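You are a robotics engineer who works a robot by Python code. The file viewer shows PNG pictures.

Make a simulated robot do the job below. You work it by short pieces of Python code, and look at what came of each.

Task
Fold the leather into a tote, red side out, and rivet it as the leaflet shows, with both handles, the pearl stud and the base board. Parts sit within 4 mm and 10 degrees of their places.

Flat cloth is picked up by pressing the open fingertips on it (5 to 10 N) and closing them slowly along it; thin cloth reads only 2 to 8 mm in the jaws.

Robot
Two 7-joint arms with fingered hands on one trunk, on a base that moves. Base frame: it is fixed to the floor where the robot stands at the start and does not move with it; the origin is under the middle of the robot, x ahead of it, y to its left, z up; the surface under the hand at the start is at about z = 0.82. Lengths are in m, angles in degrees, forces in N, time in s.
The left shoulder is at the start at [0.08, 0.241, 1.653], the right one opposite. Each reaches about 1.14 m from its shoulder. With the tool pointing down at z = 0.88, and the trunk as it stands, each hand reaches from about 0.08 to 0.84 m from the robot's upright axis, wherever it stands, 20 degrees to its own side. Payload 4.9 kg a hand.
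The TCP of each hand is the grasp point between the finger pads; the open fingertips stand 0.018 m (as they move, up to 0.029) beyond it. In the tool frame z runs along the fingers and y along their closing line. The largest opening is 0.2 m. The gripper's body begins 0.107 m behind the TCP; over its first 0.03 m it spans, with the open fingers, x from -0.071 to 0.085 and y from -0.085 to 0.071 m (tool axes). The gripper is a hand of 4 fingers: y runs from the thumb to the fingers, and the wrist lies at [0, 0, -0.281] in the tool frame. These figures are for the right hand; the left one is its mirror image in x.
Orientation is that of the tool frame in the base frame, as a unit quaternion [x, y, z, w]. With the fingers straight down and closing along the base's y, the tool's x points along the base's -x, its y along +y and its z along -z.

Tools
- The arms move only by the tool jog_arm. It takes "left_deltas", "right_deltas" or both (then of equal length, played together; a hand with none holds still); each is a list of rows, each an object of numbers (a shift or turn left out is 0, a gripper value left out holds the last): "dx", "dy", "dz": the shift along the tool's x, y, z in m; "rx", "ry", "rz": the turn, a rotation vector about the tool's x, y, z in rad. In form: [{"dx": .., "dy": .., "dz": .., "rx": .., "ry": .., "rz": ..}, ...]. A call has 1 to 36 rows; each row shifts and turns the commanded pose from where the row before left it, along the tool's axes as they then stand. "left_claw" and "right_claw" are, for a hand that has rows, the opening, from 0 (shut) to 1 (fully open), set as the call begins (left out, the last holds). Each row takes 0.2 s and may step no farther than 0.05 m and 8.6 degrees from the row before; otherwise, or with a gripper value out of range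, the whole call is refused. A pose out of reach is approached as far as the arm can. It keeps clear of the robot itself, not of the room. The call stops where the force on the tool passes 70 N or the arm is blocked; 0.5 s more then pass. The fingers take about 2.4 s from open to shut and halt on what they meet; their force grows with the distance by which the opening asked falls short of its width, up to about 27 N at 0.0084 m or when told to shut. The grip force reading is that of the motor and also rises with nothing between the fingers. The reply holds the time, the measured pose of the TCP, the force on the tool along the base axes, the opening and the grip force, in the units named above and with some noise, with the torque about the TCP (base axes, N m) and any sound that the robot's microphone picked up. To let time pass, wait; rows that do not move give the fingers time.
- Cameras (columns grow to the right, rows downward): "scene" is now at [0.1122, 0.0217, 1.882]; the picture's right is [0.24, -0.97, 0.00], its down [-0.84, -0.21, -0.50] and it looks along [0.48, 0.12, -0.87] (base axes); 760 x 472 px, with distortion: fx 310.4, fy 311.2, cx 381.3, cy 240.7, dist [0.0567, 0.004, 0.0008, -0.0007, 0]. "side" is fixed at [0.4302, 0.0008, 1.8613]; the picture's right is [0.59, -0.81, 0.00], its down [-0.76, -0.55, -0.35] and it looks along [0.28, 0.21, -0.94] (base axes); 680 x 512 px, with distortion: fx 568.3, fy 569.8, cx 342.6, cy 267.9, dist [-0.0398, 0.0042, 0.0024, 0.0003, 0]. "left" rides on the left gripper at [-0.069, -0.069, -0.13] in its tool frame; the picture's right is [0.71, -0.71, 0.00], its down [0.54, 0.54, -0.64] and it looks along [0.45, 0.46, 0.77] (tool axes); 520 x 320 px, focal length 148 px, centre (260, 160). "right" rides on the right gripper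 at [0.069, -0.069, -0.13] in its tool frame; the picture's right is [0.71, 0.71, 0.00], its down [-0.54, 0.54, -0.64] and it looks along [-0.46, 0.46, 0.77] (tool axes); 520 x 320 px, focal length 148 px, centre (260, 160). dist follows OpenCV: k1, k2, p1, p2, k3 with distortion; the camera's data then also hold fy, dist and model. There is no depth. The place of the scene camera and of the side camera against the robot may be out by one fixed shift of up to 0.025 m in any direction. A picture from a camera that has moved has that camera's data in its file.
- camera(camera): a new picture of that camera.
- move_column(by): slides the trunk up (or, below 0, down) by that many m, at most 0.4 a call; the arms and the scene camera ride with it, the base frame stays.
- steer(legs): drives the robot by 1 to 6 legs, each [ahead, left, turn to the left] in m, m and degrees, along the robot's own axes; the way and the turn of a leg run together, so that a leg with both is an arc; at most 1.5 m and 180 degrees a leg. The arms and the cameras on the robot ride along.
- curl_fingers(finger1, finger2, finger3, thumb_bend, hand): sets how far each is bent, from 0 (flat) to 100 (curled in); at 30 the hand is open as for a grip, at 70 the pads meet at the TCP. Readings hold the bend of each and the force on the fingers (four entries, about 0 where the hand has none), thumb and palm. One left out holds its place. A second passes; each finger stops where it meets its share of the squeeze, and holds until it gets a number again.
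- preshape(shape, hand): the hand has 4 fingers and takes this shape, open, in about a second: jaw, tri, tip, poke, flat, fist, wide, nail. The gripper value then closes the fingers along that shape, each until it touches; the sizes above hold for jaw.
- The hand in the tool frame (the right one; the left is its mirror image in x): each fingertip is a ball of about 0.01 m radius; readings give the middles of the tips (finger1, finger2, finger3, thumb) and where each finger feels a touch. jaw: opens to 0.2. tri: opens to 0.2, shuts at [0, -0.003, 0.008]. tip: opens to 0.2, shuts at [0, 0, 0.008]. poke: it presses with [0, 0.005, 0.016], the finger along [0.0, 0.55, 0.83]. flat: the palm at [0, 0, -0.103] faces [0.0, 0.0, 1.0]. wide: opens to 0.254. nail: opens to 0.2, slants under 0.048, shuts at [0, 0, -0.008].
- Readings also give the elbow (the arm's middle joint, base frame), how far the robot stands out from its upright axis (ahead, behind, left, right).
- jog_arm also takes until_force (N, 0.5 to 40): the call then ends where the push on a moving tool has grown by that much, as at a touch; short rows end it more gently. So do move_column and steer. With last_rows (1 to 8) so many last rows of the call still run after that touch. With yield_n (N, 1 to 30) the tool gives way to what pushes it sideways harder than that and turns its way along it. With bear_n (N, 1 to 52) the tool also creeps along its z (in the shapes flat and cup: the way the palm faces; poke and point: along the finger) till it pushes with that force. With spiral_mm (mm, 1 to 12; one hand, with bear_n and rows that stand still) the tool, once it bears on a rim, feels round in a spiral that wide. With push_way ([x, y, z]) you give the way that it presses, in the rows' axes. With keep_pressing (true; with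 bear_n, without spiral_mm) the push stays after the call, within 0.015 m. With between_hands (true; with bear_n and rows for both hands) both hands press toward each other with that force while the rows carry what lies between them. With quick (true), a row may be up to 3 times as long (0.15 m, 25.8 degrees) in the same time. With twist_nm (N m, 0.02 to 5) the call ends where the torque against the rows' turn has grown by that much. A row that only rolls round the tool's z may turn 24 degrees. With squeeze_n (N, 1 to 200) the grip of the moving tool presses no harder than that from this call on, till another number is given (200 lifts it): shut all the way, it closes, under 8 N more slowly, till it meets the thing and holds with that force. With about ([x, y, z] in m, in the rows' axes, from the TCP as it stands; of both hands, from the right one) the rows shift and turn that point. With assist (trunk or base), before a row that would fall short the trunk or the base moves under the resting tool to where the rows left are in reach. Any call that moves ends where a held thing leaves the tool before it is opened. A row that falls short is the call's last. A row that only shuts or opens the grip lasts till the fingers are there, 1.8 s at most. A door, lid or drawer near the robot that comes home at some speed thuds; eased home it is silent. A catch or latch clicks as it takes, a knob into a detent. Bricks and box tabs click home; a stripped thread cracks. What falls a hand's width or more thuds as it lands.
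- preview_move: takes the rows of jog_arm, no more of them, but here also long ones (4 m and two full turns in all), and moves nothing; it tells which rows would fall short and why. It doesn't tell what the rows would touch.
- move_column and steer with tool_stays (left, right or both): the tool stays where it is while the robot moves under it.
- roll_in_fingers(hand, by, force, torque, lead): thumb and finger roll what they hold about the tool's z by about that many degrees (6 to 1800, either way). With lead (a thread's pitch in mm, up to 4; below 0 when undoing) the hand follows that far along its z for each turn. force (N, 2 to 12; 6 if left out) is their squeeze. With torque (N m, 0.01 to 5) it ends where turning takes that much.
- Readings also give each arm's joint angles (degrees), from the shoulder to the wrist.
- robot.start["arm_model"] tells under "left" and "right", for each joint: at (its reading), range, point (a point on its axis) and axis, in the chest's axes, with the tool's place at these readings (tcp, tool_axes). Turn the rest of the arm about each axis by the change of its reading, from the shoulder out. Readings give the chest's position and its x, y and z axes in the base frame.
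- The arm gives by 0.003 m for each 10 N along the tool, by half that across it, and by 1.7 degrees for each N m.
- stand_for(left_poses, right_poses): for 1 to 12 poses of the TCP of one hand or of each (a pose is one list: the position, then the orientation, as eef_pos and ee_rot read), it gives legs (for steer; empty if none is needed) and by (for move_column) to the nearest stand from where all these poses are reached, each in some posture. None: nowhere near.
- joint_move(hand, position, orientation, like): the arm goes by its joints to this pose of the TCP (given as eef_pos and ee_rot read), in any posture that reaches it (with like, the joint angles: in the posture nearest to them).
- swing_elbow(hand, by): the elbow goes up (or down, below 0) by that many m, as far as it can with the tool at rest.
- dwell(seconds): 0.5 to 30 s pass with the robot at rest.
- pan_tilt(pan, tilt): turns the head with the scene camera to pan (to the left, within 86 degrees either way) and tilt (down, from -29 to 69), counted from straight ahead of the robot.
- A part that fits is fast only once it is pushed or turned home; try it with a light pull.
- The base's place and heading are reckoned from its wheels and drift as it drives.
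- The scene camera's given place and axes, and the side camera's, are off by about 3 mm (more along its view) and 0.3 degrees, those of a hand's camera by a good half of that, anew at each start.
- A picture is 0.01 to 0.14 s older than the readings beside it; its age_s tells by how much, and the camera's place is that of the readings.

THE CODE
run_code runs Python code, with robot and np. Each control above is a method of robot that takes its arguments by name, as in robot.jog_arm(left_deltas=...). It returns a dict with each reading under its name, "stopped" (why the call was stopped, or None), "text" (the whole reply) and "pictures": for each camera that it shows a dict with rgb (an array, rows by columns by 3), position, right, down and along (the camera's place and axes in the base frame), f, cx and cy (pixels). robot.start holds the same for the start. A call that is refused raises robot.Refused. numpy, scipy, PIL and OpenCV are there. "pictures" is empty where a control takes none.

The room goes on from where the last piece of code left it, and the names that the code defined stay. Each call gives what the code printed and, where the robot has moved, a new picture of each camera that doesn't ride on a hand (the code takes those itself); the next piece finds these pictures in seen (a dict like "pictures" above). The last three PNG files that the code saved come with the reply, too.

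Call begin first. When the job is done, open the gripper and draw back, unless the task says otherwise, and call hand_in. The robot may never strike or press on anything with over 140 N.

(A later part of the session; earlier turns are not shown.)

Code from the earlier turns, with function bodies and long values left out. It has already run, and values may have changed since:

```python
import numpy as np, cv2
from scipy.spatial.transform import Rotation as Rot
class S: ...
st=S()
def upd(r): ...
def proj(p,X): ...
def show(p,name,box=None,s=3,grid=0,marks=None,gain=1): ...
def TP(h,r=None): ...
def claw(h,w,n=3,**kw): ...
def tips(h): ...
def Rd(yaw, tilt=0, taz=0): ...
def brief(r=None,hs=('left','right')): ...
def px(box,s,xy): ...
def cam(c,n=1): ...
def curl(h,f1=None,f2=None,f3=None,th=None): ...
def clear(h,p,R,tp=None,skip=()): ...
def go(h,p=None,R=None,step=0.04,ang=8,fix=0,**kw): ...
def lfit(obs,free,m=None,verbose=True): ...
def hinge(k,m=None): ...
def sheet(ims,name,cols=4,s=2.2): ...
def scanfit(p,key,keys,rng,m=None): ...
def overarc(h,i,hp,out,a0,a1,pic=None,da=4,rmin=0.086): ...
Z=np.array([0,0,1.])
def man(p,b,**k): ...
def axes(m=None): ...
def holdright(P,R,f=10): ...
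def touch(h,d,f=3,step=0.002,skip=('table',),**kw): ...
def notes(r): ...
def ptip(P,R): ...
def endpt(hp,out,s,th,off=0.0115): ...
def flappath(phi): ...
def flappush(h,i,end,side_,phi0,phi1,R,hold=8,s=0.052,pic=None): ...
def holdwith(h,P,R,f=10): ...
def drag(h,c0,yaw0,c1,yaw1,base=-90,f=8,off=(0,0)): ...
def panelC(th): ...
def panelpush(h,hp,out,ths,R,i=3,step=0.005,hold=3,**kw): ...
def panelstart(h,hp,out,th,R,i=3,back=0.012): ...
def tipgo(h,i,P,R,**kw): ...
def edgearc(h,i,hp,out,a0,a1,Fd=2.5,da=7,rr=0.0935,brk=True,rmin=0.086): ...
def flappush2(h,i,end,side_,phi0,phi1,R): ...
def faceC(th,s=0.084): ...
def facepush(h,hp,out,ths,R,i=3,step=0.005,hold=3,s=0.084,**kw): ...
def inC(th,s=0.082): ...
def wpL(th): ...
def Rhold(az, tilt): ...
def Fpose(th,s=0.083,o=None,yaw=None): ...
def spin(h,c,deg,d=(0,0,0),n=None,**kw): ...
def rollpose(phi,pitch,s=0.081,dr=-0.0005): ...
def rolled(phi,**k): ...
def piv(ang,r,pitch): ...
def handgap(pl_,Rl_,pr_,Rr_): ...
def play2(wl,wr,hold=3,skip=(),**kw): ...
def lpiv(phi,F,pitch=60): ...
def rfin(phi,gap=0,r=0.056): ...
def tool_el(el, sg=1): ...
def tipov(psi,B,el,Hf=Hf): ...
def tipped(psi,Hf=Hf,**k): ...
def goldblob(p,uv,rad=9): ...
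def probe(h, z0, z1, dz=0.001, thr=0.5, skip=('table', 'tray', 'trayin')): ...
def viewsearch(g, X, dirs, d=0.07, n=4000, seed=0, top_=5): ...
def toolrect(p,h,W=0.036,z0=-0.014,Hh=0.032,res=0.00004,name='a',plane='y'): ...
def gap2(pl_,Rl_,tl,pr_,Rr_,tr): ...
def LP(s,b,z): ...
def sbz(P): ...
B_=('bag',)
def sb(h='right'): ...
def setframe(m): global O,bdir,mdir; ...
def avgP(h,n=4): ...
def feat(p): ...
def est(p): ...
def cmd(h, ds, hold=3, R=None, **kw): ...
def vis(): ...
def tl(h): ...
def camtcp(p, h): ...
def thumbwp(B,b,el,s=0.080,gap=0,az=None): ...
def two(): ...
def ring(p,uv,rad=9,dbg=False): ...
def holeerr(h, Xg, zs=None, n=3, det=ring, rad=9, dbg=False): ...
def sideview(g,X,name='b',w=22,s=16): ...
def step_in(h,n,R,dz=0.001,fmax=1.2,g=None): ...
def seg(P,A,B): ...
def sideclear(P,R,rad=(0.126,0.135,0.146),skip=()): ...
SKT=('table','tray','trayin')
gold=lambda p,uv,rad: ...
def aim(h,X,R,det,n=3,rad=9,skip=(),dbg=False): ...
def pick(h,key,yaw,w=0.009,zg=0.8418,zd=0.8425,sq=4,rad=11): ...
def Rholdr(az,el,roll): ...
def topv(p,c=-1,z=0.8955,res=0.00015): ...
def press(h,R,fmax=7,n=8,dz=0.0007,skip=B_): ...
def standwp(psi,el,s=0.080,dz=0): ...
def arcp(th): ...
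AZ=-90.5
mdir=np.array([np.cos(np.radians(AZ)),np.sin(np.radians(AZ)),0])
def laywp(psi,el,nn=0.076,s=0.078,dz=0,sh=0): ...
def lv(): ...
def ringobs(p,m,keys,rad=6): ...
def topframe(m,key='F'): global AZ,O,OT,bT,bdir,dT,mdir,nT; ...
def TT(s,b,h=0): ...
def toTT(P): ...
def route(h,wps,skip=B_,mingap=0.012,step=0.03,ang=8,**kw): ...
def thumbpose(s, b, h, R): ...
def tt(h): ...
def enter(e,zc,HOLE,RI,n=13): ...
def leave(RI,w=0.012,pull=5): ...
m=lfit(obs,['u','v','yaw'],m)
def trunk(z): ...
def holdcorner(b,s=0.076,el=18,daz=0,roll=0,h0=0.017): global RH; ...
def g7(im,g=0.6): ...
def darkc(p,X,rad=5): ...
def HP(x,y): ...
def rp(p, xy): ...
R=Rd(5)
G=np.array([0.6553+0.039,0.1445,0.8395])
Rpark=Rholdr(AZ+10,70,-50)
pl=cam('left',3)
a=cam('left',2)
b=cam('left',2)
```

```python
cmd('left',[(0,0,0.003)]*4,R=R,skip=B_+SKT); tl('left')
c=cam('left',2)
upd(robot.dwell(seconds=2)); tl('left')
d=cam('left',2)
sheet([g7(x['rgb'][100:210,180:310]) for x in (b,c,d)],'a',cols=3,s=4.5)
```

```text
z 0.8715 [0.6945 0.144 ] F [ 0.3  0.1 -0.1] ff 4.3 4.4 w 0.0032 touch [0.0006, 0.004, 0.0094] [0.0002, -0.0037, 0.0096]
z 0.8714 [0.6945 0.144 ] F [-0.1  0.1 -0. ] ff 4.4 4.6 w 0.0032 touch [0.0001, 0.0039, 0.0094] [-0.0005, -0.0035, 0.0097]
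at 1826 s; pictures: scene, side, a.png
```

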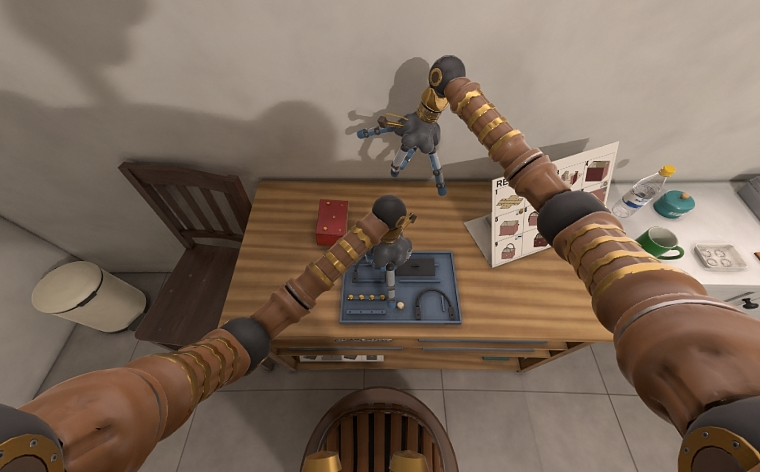

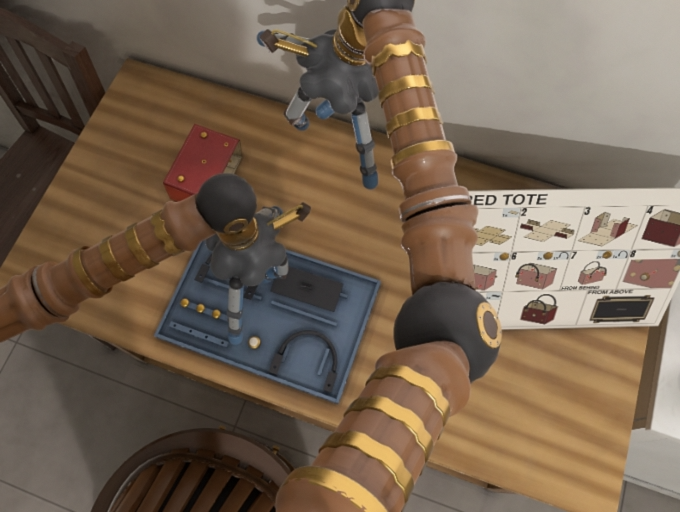

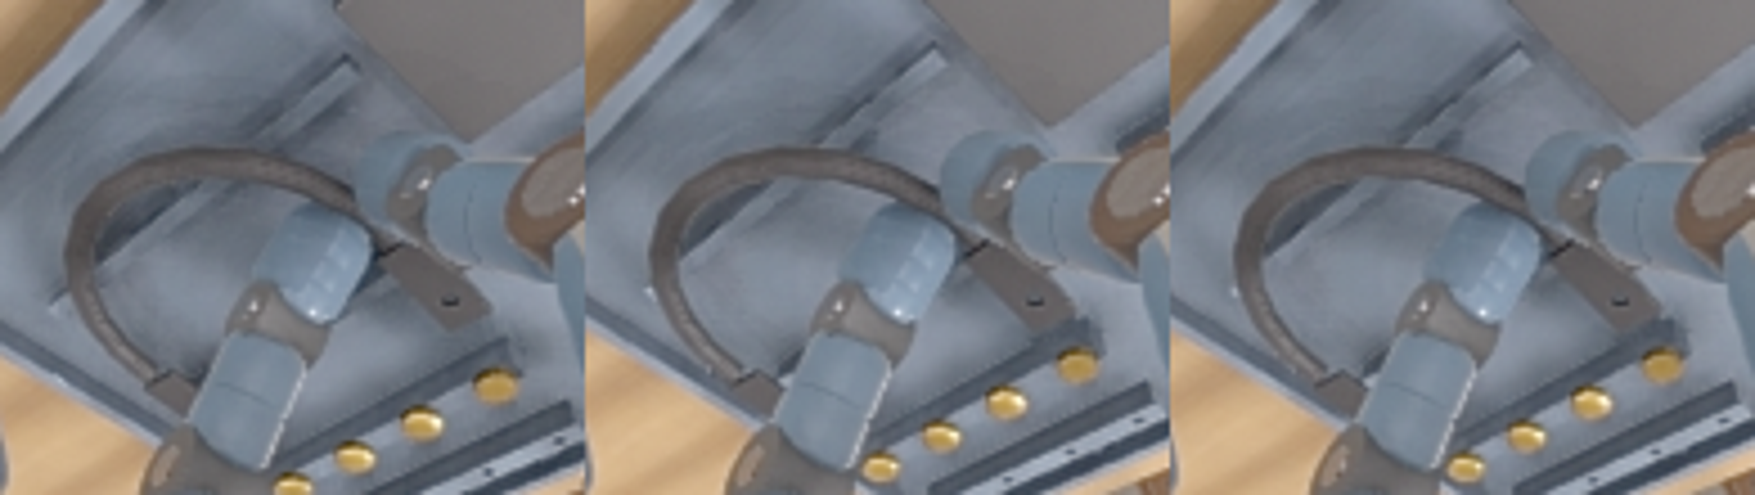

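```python
cmd('left',[(0,0,0.012)]*4,R=R,skip=B_+SKT,hold=1)
route('left',[((0.71,0.20,0.94),Rd(-40,3,0)),((0.74,0.25,0.945),Rd(-86,0,0))],step=0.015,ang=5)
# wanted: handle frame on the bag
HO=TT(0.0757,0,0.0012)
Gb=HO+dT*0.0385+bT*0.0487+nT*0.001
Qt=Rot.from_rotvec(bT*np.arcsin(-dT[2])*np.sign(np.cross(bT,mdir)[2])*-1); print(Qt.apply(mdir),dT)
Rl=Qt*Rd(5-90+(AZ+90))
pl0=Gb-Rl.apply([0,0,0.0095]); print(pl0)
route('left',[(pl0+[0,0,0.03],Rl)],step=0.012,ang=3); brief(hs=('left',))
pl=cam('left',3); ps=cam('side',3); pc=cam('scene',3)
show(pl,'a',(170,90,340,230),7,gain=1.4,grid=20)
sheet([pc['rgb'][170:290,280:400],ps['rgb'][110:230,160:280]],'b',cols=2,s=6)
```

```text
route gap 0.091
[-0.0203 -0.9944 -0.1033] [-0.0203 -0.9944 -0.1033]
[0.8141 0.2591 0.9022]
route gap 0.050
t=1833.7 stopped=None
 left p=[0.8142 0.2594 0.9338] z=[ 0.001  0.111 -0.994] y=[0.998 0.067 0.009] F=[-1.3 -0.  -0.4] w=0.0032 gf=5.2 ff=[0.0, 4.4, 0.0, 0.0, 4.6, 0.0] J=[ 28  46 -79  84  41 -98  53]
at 1834 s; pictures: scene, side, a.png, b.png
```

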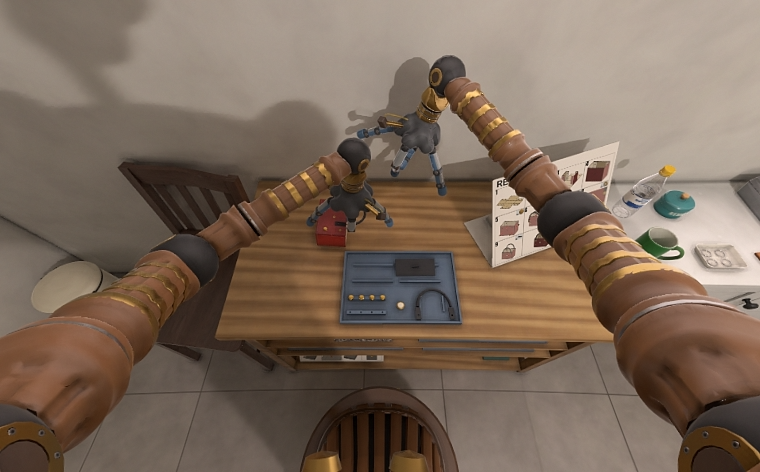

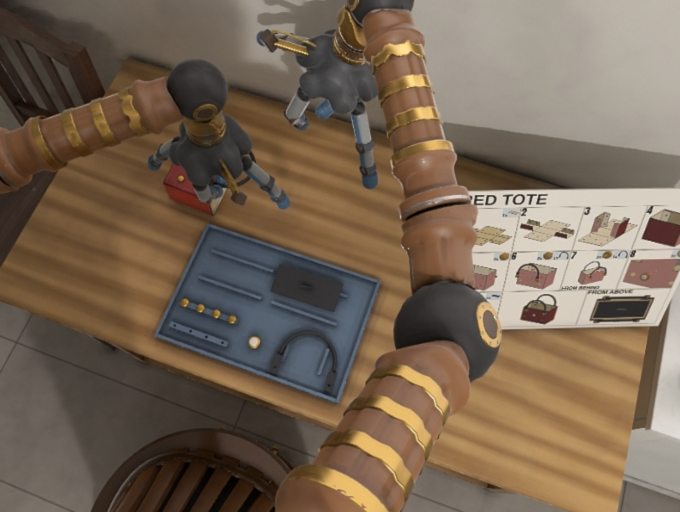

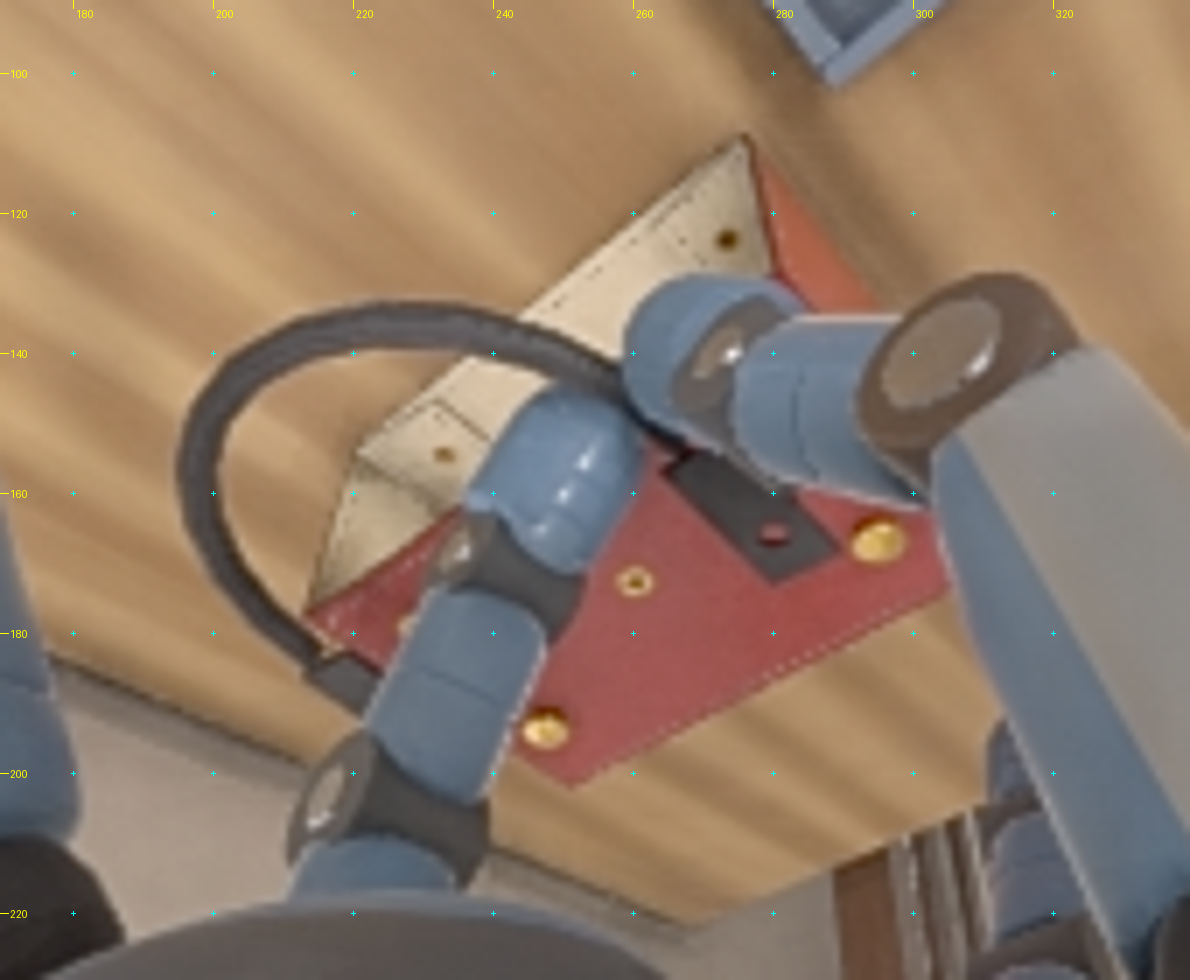

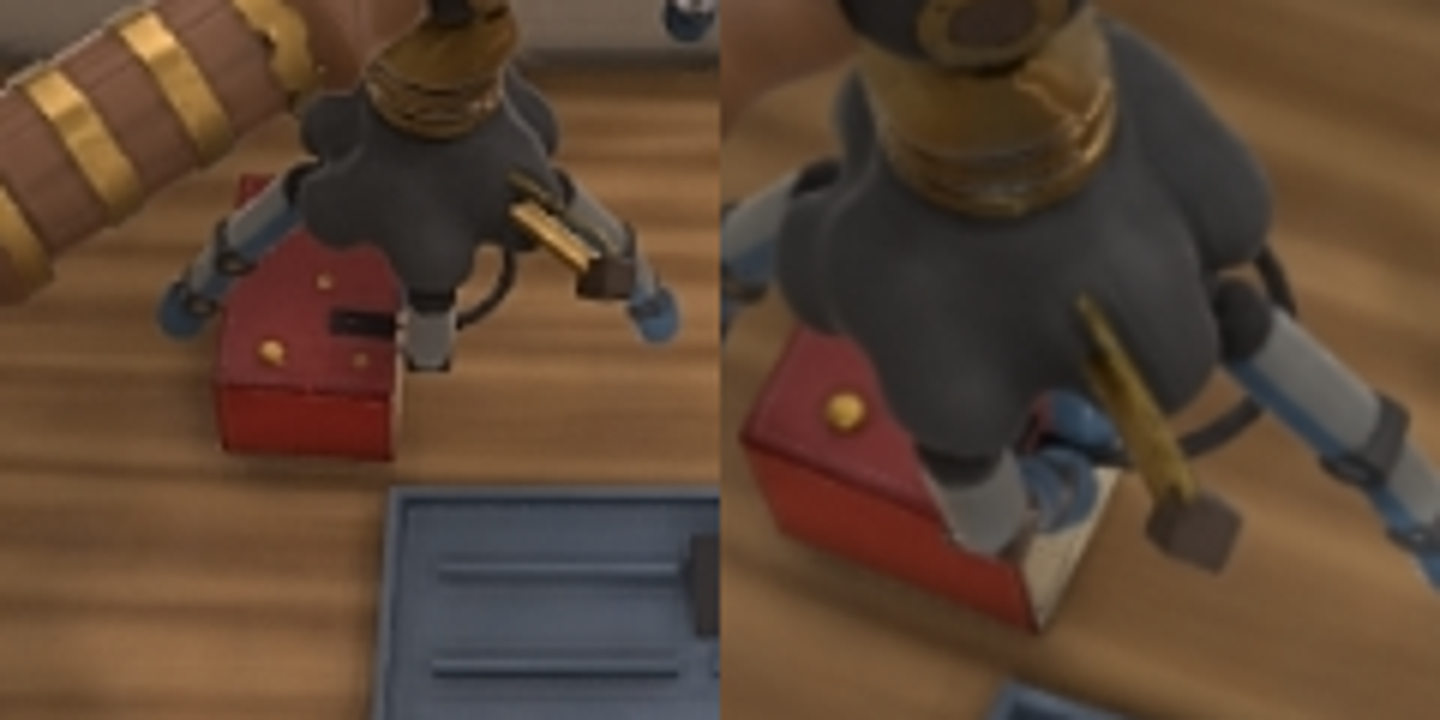

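```python
cmd('left',[(0,0,-0.005)]*3,R=Rl,skip=B_)
for i in range(3):
    curl('left',f1=55); print(tt('left').round(3).tolist(),st.r['left_bend'],st.r['left_finger forces'])
    if st.r['left_bend'][0]>44: break
pl=cam('left',3); show(pl,'a',(170,90,340,230),6,gain=1.4,grid=20)
```

```text
[[-0.114, 0.0, 0.008], [0.0, 0.01, 0.008], [0.122, 0.0, 0.005], [0.0, -0.011, 0.008]] [27.0, 69.0, 22.0, 69.0] [0.1, 4.1, 0.0, 0.0, 4.4, 0.0]
[[-0.104, -0.0, 0.011], [0.0, 0.01, 0.008], [0.122, 0.0, 0.005], [0.0, -0.011, 0.008]] [32.0, 69.0, 22.0, 69.0] [0.0, 4.1, 0.0, 0.0, 4.4, 0.0]
[[-0.093, -0.0, 0.014], [0.0, 0.01, 0.008], [0.122, 0.0, 0.005], [0.0, -0.011, 0.008]] [36.0, 69.0, 22.0, 69.0] [0.0, 4.1, 0.0, 0.1, 4.4, 0.0]
at 1838 s; pictures: scene, side, a.png
```

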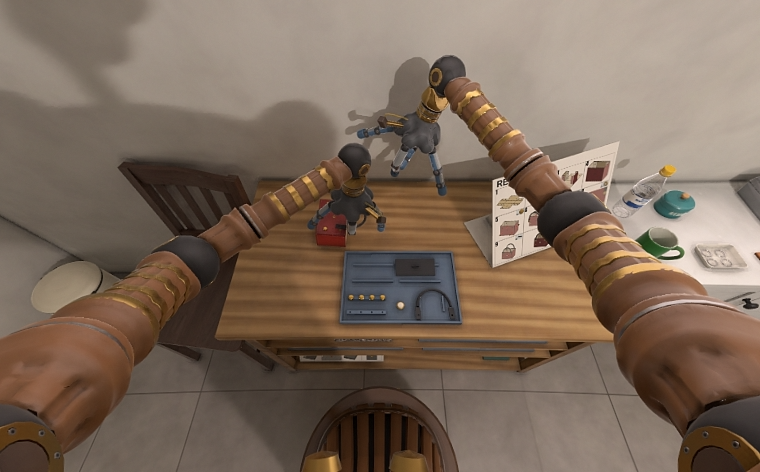

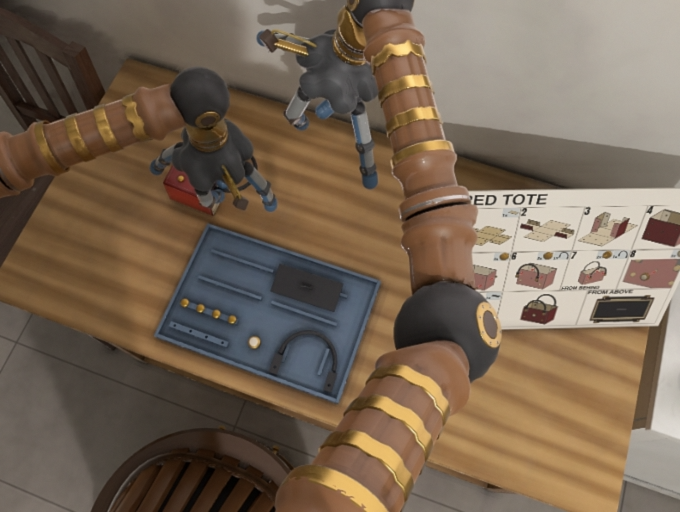

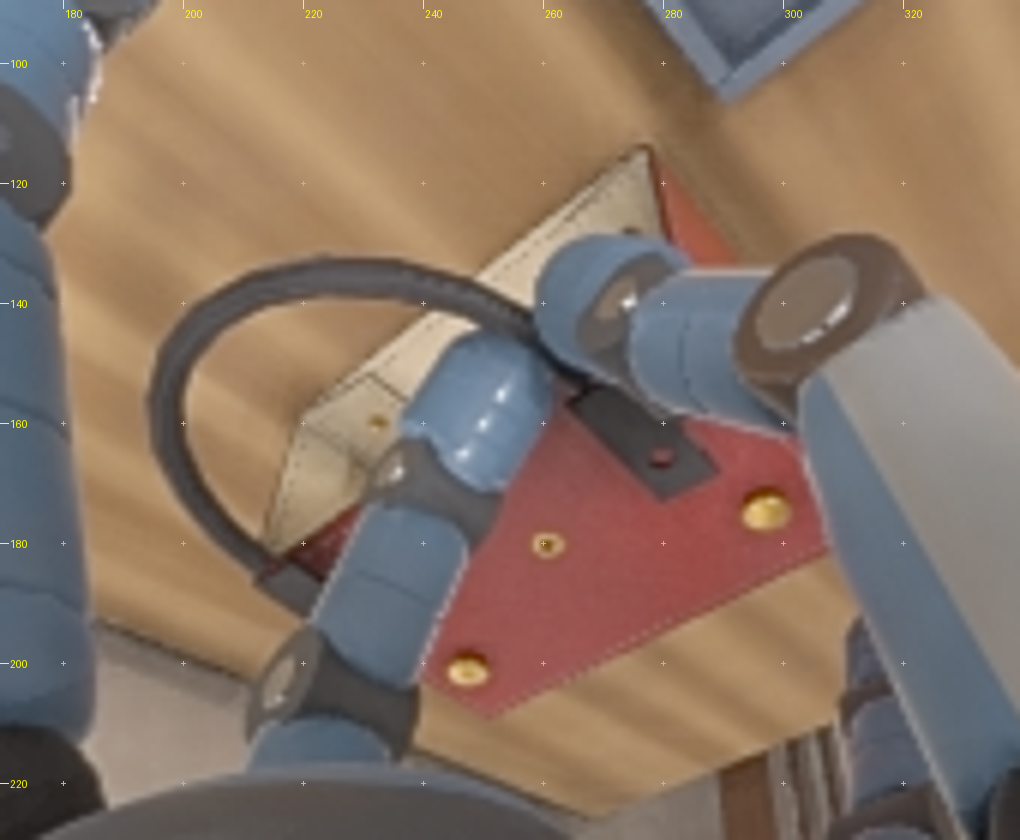

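```python
for i in range(4):
    curl('left',f1=49); print(tt('left')[0].round(3).tolist(),st.r['left_bend'],st.r['left_finger forces'])
    if st.r['left_bend'][0]>45: break
AP=HO+dT*0.082+nT*0.001; print(AP)
pl_,Rl_=TP('left')
for el in (12,16,20):
  for daz in (0,8,15):
    RH=Rhold(AZ+daz,el); p=ptip(AP,RH); c=clear('right',p,RH,skip=B_); c2=clear('right',p+mdir*0.025,RH,skip=B_)
    print(el,daz,round(gap2(pl0,Rl_,tt('left'),p,RH,tt('right')),4),{k:round(v,3) for k,v in c.items() if v<0.06},{k:round(v,3) for k,v in c2.items() if v<0.06})
```

```text
[-0.092, 0.0, 0.013] [36.0, 69.0, 22.0, 69.0] [0.0, 4.1, 0.0, 0.0, 4.4, 0.0]
[-0.088, 0.0, 0.014] [38.0, 69.0, 22.0, 69.0] [0.0, 4.1, 0.0, 0.0, 4.4, 0.0]
[-0.083, 0.0, 0.014] [40.0, 69.0, 22.0, 69.0] [0.0, 4.1, 0.1, 0.0, 4.4, 0.1]
[-0.081, -0.0, 0.014] [41.0, 69.0, 22.0, 69.0] [0.1, 4.1, 0.2, 0.0, 4.5, 0.1]
[0.862  0.2158 0.8883]
12 0 0.019 {'table': 0.012, 'tray': 0.046, 'trayin': 0.034, 'other': 0.019} {'table': 0.012, 'tray': 0.046, 'leaflet': 0.05, 'trayin': 0.034, 'other': 0.021}
12 8 0.0218 {'table': 0.012, 'tray': 0.046, 'trayin': 0.034, 'other': 0.025} {'table': 0.012, 'tray': 0.046, 'trayin': 0.034, 'other': 0.024}
12 15 0.0217 {'table': 0.012, 'tray': 0.046, 'trayin': 0.034, 'other': 0.026} {'table': 0.012, 'tray': 0.046, 'trayin': 0.034, 'other': 0.024}
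16 0 0.0205 {'table': 0.016, 'tray': 0.048, 'trayin': 0.036, 'other': 0.02} {'table': 0.016, 'tray': 0.048, 'leaflet': 0.046, 'trayin': 0.036, 'other': 0.021}
16 8 0.0204 {'table': 0.016, 'tray': 0.048, 'trayin': 0.036, 'other': 0.025} {'table': 0.016, 'tray': 0.048, 'trayin': 0.036, 'other': 0.024}
16 15 0.0203 {'table': 0.016, 'tray': 0.048, 'trayin': 0.036, 'other': 0.025} {'table': 0.016, 'tray': 0.048, 'trayin': 0.036, 'other': 0.025}
20 0 0.0195 {'table': 0.021, 'tray': 0.049, 'trayin': 0.037, 'other': 0.021} {'table': 0.021, 'tray': 0.049, 'leaflet': 0.044, 'trayin': 0.037, 'other': 0.02}
20 8 0.0192 {'table': 0.021, 'tray': 0.049, 'trayin': 0.037, 'other': 0.023} {'table': 0.021, 'tray': 0.049, 'trayin': 0.037, 'other': 0.024}
20 15 0.019 {'table': 0.021, 'tray': 0.049, 'trayin': 0.037, 'other': 0.023} {'table': 0.021, 'tray': 0.049, 'trayin': 0.037, 'other': 0.025}
at 1842 s; pictures: scene, side
```

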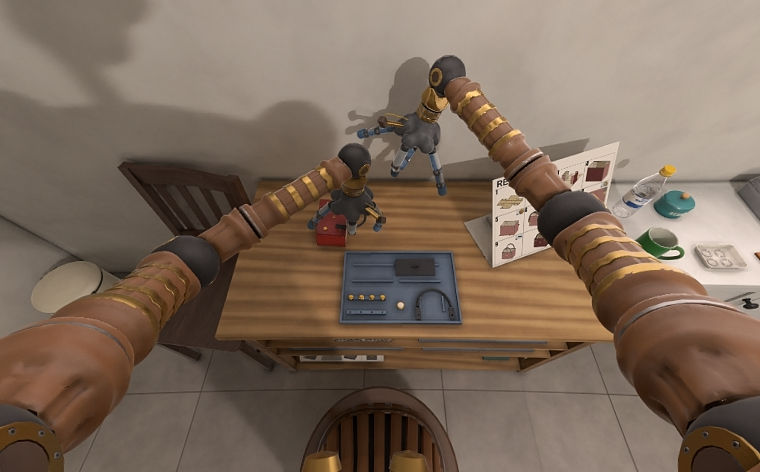

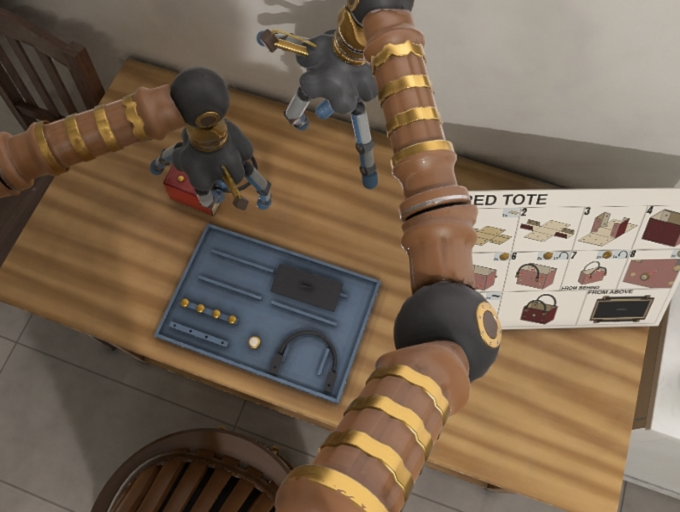

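```python
trunk(1.46); brief()
RH=Rhold(AZ+4,16)
pre=ptip(AP,RH)+mdir*0.028+Z*0.006
wps=[((0.92,0.09,0.98),Rholdr(AZ+8,65,-20)),((0.89,0.10,0.915),Rhold(AZ+6,58)),((0.87,0.14,0.905),Rhold(AZ+4,38)),(pre,RH)]
route('right',wps,step=0.02,ang=6); brief()
pl=cam('left',3); pr=cam('right',3)
show(pl,'a',(150,90,340,230),6,gain=1.4,grid=20); show(pr,'b',(170,70,340,210),7,gain=1.4,grid=20)
```

```text
t=1843.2 stopped=None
 left p=[0.8145 0.2606 0.9188] z=[ 0.004  0.11  -0.994] y=[0.998 0.066 0.011] F=[-0.5 -0.  -0.1] w=0.0656 gf=4.1 ff=[0.0, 4.1, 0.1, 0.1, 4.4, 0.0] J=[  28   49  -78   88   44 -102   55]
 right p=[0.9299 0.1102 1.0591] z=[-0.056  0.337 -0.94 ] y=[ 0.852 -0.475 -0.222] F=[1.8 0.4 0.1] w=0.0221 gf=0.1 ff=[0.0, 0.0, 0.0, 0.1, 0.0, 0.0] J=[ 22  57 -56  72  65 -97  68]
route gap 0.021
t=1847.2 stopped=None
 left p=[0.8145 0.2606 0.9183] z=[ 0.004  0.11  -0.994] y=[0.998 0.066 0.011] F=[-0.1  0.3 -1.1] w=0.0656 gf=4.5 ff=[0.0, 4.1, 0.0, 0.0, 4.4, 0.0] J=[  28   49  -78   88   44 -103   55]
 right p=[0.8629 0.1807 0.899 ] z=[-0.045  0.96  -0.276] y=[ 0.012 -0.275 -0.961] F=[-0.4 -0.4  0.6] w=0.0221 gf=0.0 ff=[0.0, 0.0, 0.0, 0.0, 0.0, 0.0] J=[ 18  33 -35  50  94 -81  80]
at 1847 s; pictures: scene, side, a.png, b.png
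```

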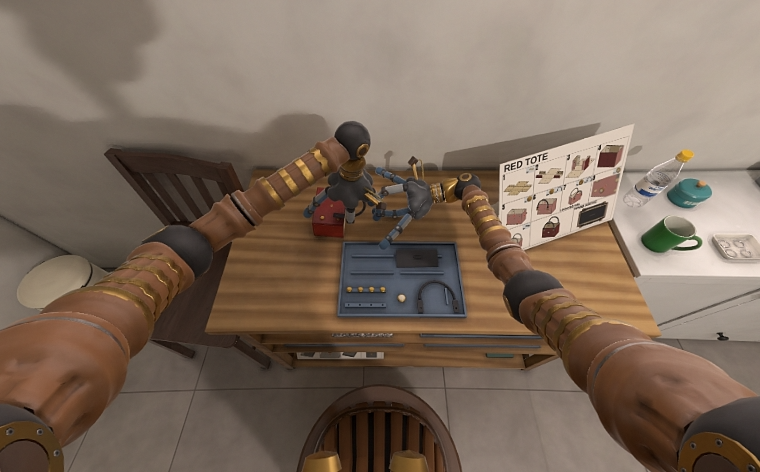

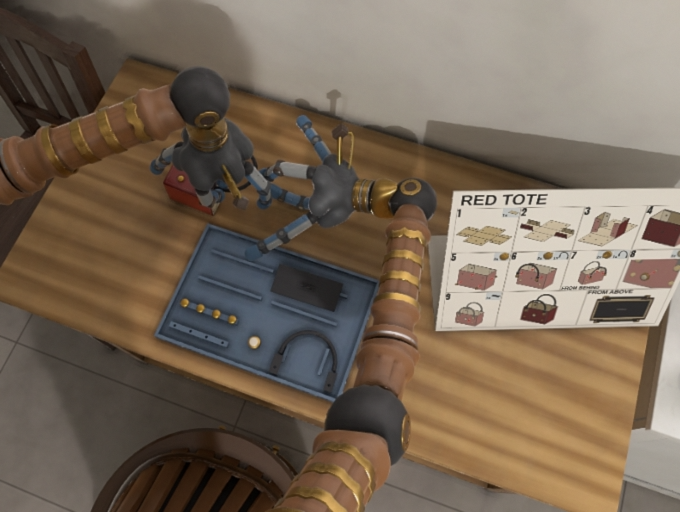

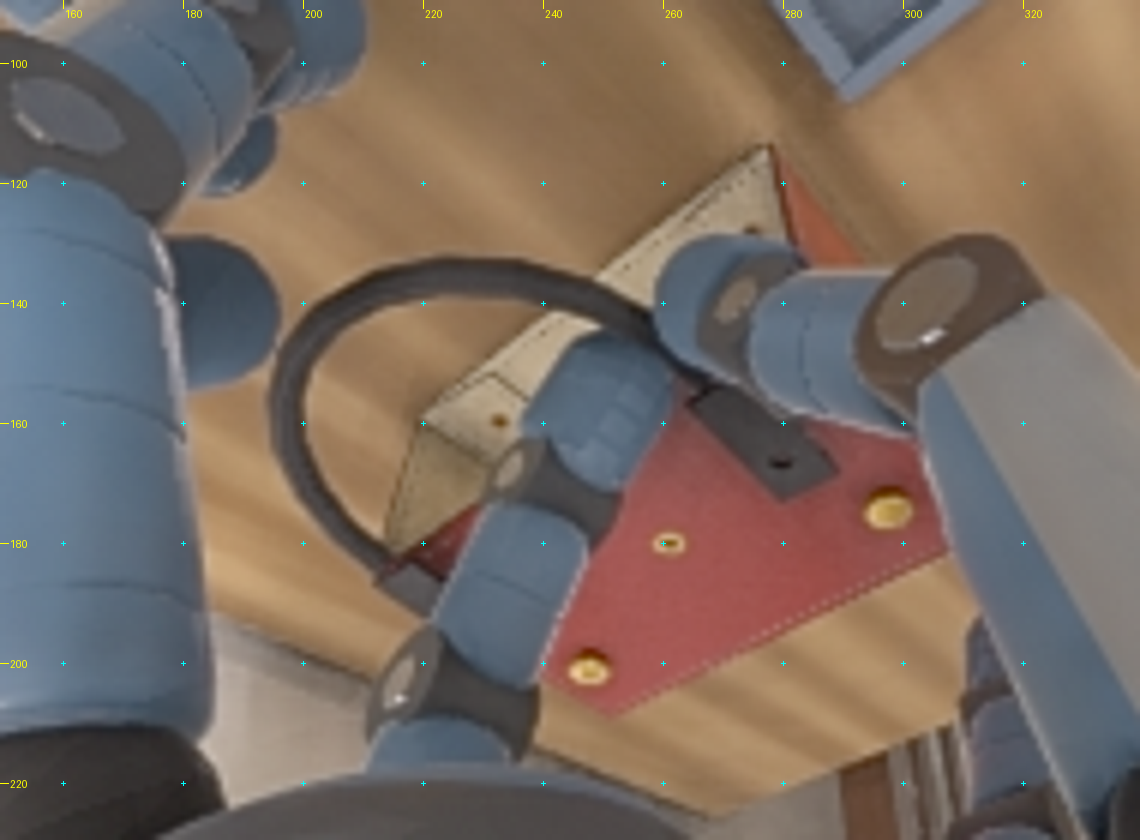

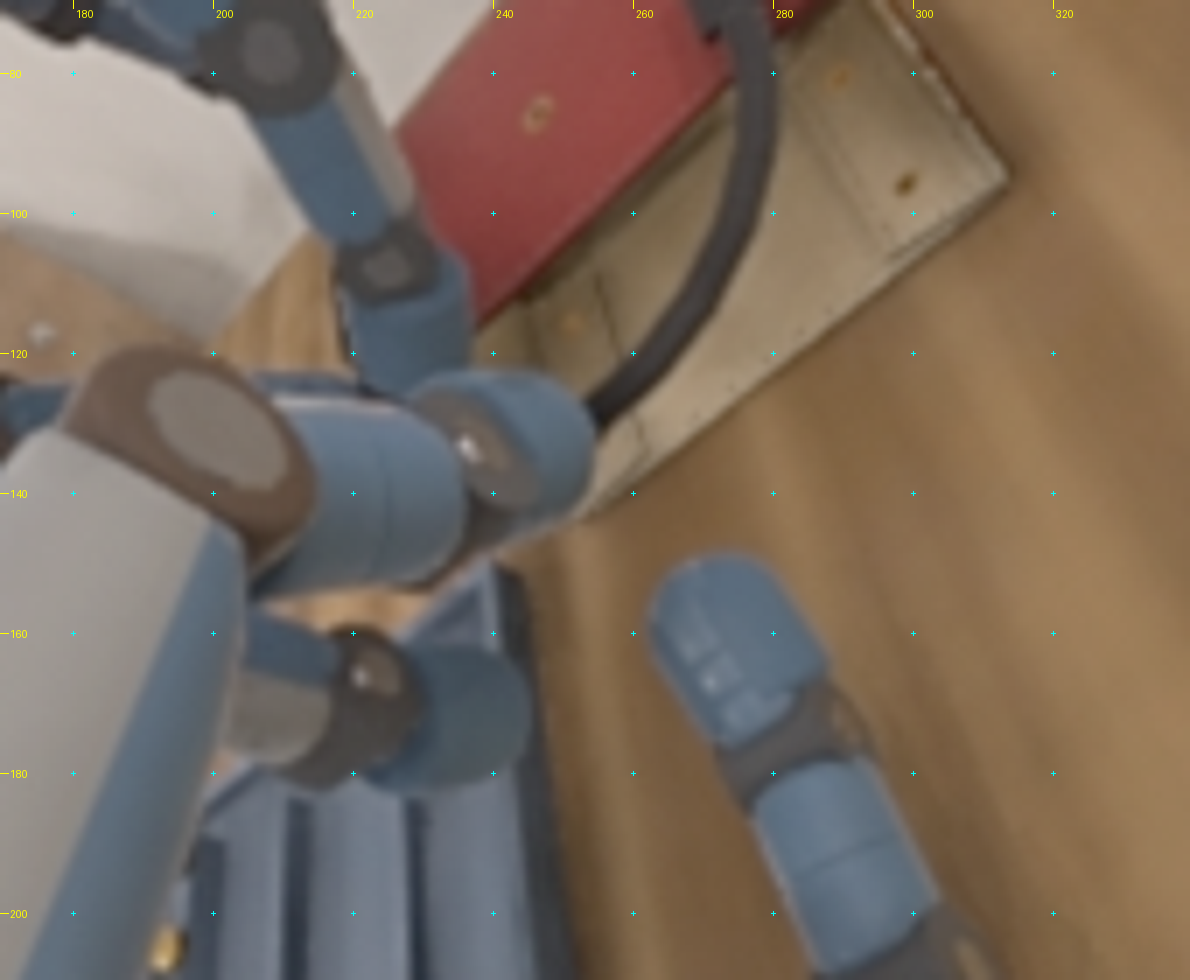

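```python
from scipy.optimize import least_squares
HB=0.0   # bar centre above the tab's top face
_t=np.radians(np.linspace(-90,90,91))
HC=np.vstack([[[0.0265,-0.0507,HB]],np.c_[0.0307+0.0507*np.cos(_t),0.0507*np.sin(_t),HB+0*_t],[[0.0265,0.0507,HB]]])
HPTS={}
for nm,sg in (('n',-1),('f',1)):
    HPTS[nm]=(0,sg*0.0507,0)
    for k,x in (('e',-0.011),('b',0.024)):
        HPTS[nm+k+'o']=(x,sg*0.0587,0); HPTS[nm+k+'i']=(x,sg*0.0427,0)
def hR(x): return Rot.from_rotvec(x[3:6])*Rot.from_matrix(np.c_[dT,np.cross(nT,dT),nT])
def hW(x,P): return x[:3]+hR(x).apply(np.atleast_2d(P))
def hfit(pts,curves,x0,fixz=None):
    def f(x):
        r=[]
        for p,k,uv in pts: r+=list(proj(p,hW(x,HPTS[k]))[0]-uv)
        for p,uvs in curves:
            C=proj(p,hW(x,HC)); A=C[:-1]; B=C[1:]
            for q in uvs:
                t=np.clip(((q-A)*(B-A)).sum(1)/(((B-A)**2).sum(1)+1e-9),0,1); D=q-(A+t[:,None]*(B-A)); i=np.argmin((D**2).sum(1)); n=(B-A)[i]; r.append((D[i][0]*n[1]-D[i][1]*n[0])/np.linalg.norm(n))
        return np.array(r)
    s=least_squares(f,x0,x_scale=[1e-3]*3+[1e-2]*3,loss='soft_l1'); print('res',np.round(s.fun,1)); return s.x
def hshow(x):
    print('near',toTT(hW(x,HPTS['n'])[0]),'far',toTT(hW(x,HPTS['f'])[0]),'apex',toTT(hW(x,(0.0814,0,HB))[0]),hW(x,(0.0814,0,HB))[0])
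print(np.cross(nT,dT))
bl=((150,90),6); br=((170,70),7)
pts=man(pl,bl,n=(781,459),nei=(786,499),neo=(838,467),nbi=(684,405),fbo=(375,579))+man(pr,br,fbi=(703,40))
cur=[(pl,[px(*bl,q) for q in [(620,311),(540,282),(470,276),(400,286),(330,320),(291,380),(287,430),(305,490),(345,540)]]),(pr,[px(*br,q) for q in [(748,40),(758,110),(747,200),(712,285),(660,360),(610,403)]])]
hx=hfit(pts,cur,np.r_[HO+Z*0.015,0,0,0]); hshow(hx); print([toTT(t) for t in tips('left')[[1,3]]])
```

```text
[ 0.9998 -0.0204  0.    ]
res [-0.1 -0.5 -1.2  0.4  0.4  0.7 -0.4 -0.4 -0.1  0.7 -0.3  0.1  0.2  0.2  0.4  0.4 -0.1  0.  -0.  -0.6 -0.8  0.5  0.8 -0.1 -0.6 -0.9 -0.4]
near [0.0736 0.0487 0.0191] far [ 0.074  -0.0525  0.0131] apex [ 0.1551 -0.0013  0.0116] [0.8633 0.2175 0.8979]
[array([0.1097, 0.0383, 0.0191]), array([0.1115, 0.0591, 0.0196])]
at 1847 s; pictures: none, as the robot has not moved
```

```python
obs=man(pl,bl,F_C=(669,543),LB_U=(499,421))+man(pr,br,F_C=(538,115),LB_U=(906,183),B_cL=(1012,178))+man(pl,bl,B_cR=(768,143))
m=lfit(obs,['u','v','yaw'],m); topframe(m); HO=TT(0.0757,0,0.002)
hx=hfit(pts,cur,hx); hshow(hx)
def hcorr(h,hx,dz=0.0,gain=1.0):
    # tool pose that brings the handle onto its place (dz above the panel)
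    p,R=TP(h); Rw=Rot.from_matrix(np.c_[dT,np.cross(nT,dT),nT]); Q=Rot.from_rotvec((Rw*hR(hx).inv()).as_rotvec()*gain)
    return HO+nT*dz+Q.apply(p-hx[:3]),Q*R
p1,Rl=hcorr('left',hx,0.003); print(p1,gap2(p1,Rl,tt('left'),*TP('right'),tt('right')),gap2(p1,Rl,tt('left'),ptip(AP,RH),RH,tt('right')))
go('left',p1,Rl,step=0.004,ang=1.5,skip=B_+('other',)); tl('left')
pl=cam('left',3); pr=cam('right',3)
show(pl,'a',(150,90,340,230),6,gain=1.4,grid=20); show(pr,'b',(190,50,340,180),8,gain=1.4,grid=20)
```

```text
{'u': 0.8306, 'v': 0.2797, 'yaw': 50.0} err [ 0.9 16.7  1.8 15.9 32.9 52.5]
res [-58.1   0.5 -56.8  -9.3 -71.3  -5.3 -37.4  18.1  53.6  -0.8  12.1  -7.9   8.5  23.7  12.5   0.7 -11.8 -20.3 -22.6 -21.8 -17.   -0.1   3.4   4.6   2.3  -2.6
  -8.3]
near [ 0.1262 -0.0844 -0.0893] far [ 0.1142  0.0073 -0.0477] apex [ 0.1982 -0.0388 -0.0454] [0.9863 0.405  0.8368]
[0.7444 0.3109 1.0043] 0.12163080906424449 0.11714123743205145
z 1.0039 [0.7443 0.3119] F [ 0.1 -0.2 -0.1] ff 4.1 4.4 w 0.0656 touch [0.0006, 0.0036, 0.0101] [0.0005, -0.0041, 0.0102]
at 1854 s; pictures: scene, side, a.png, b.png
```

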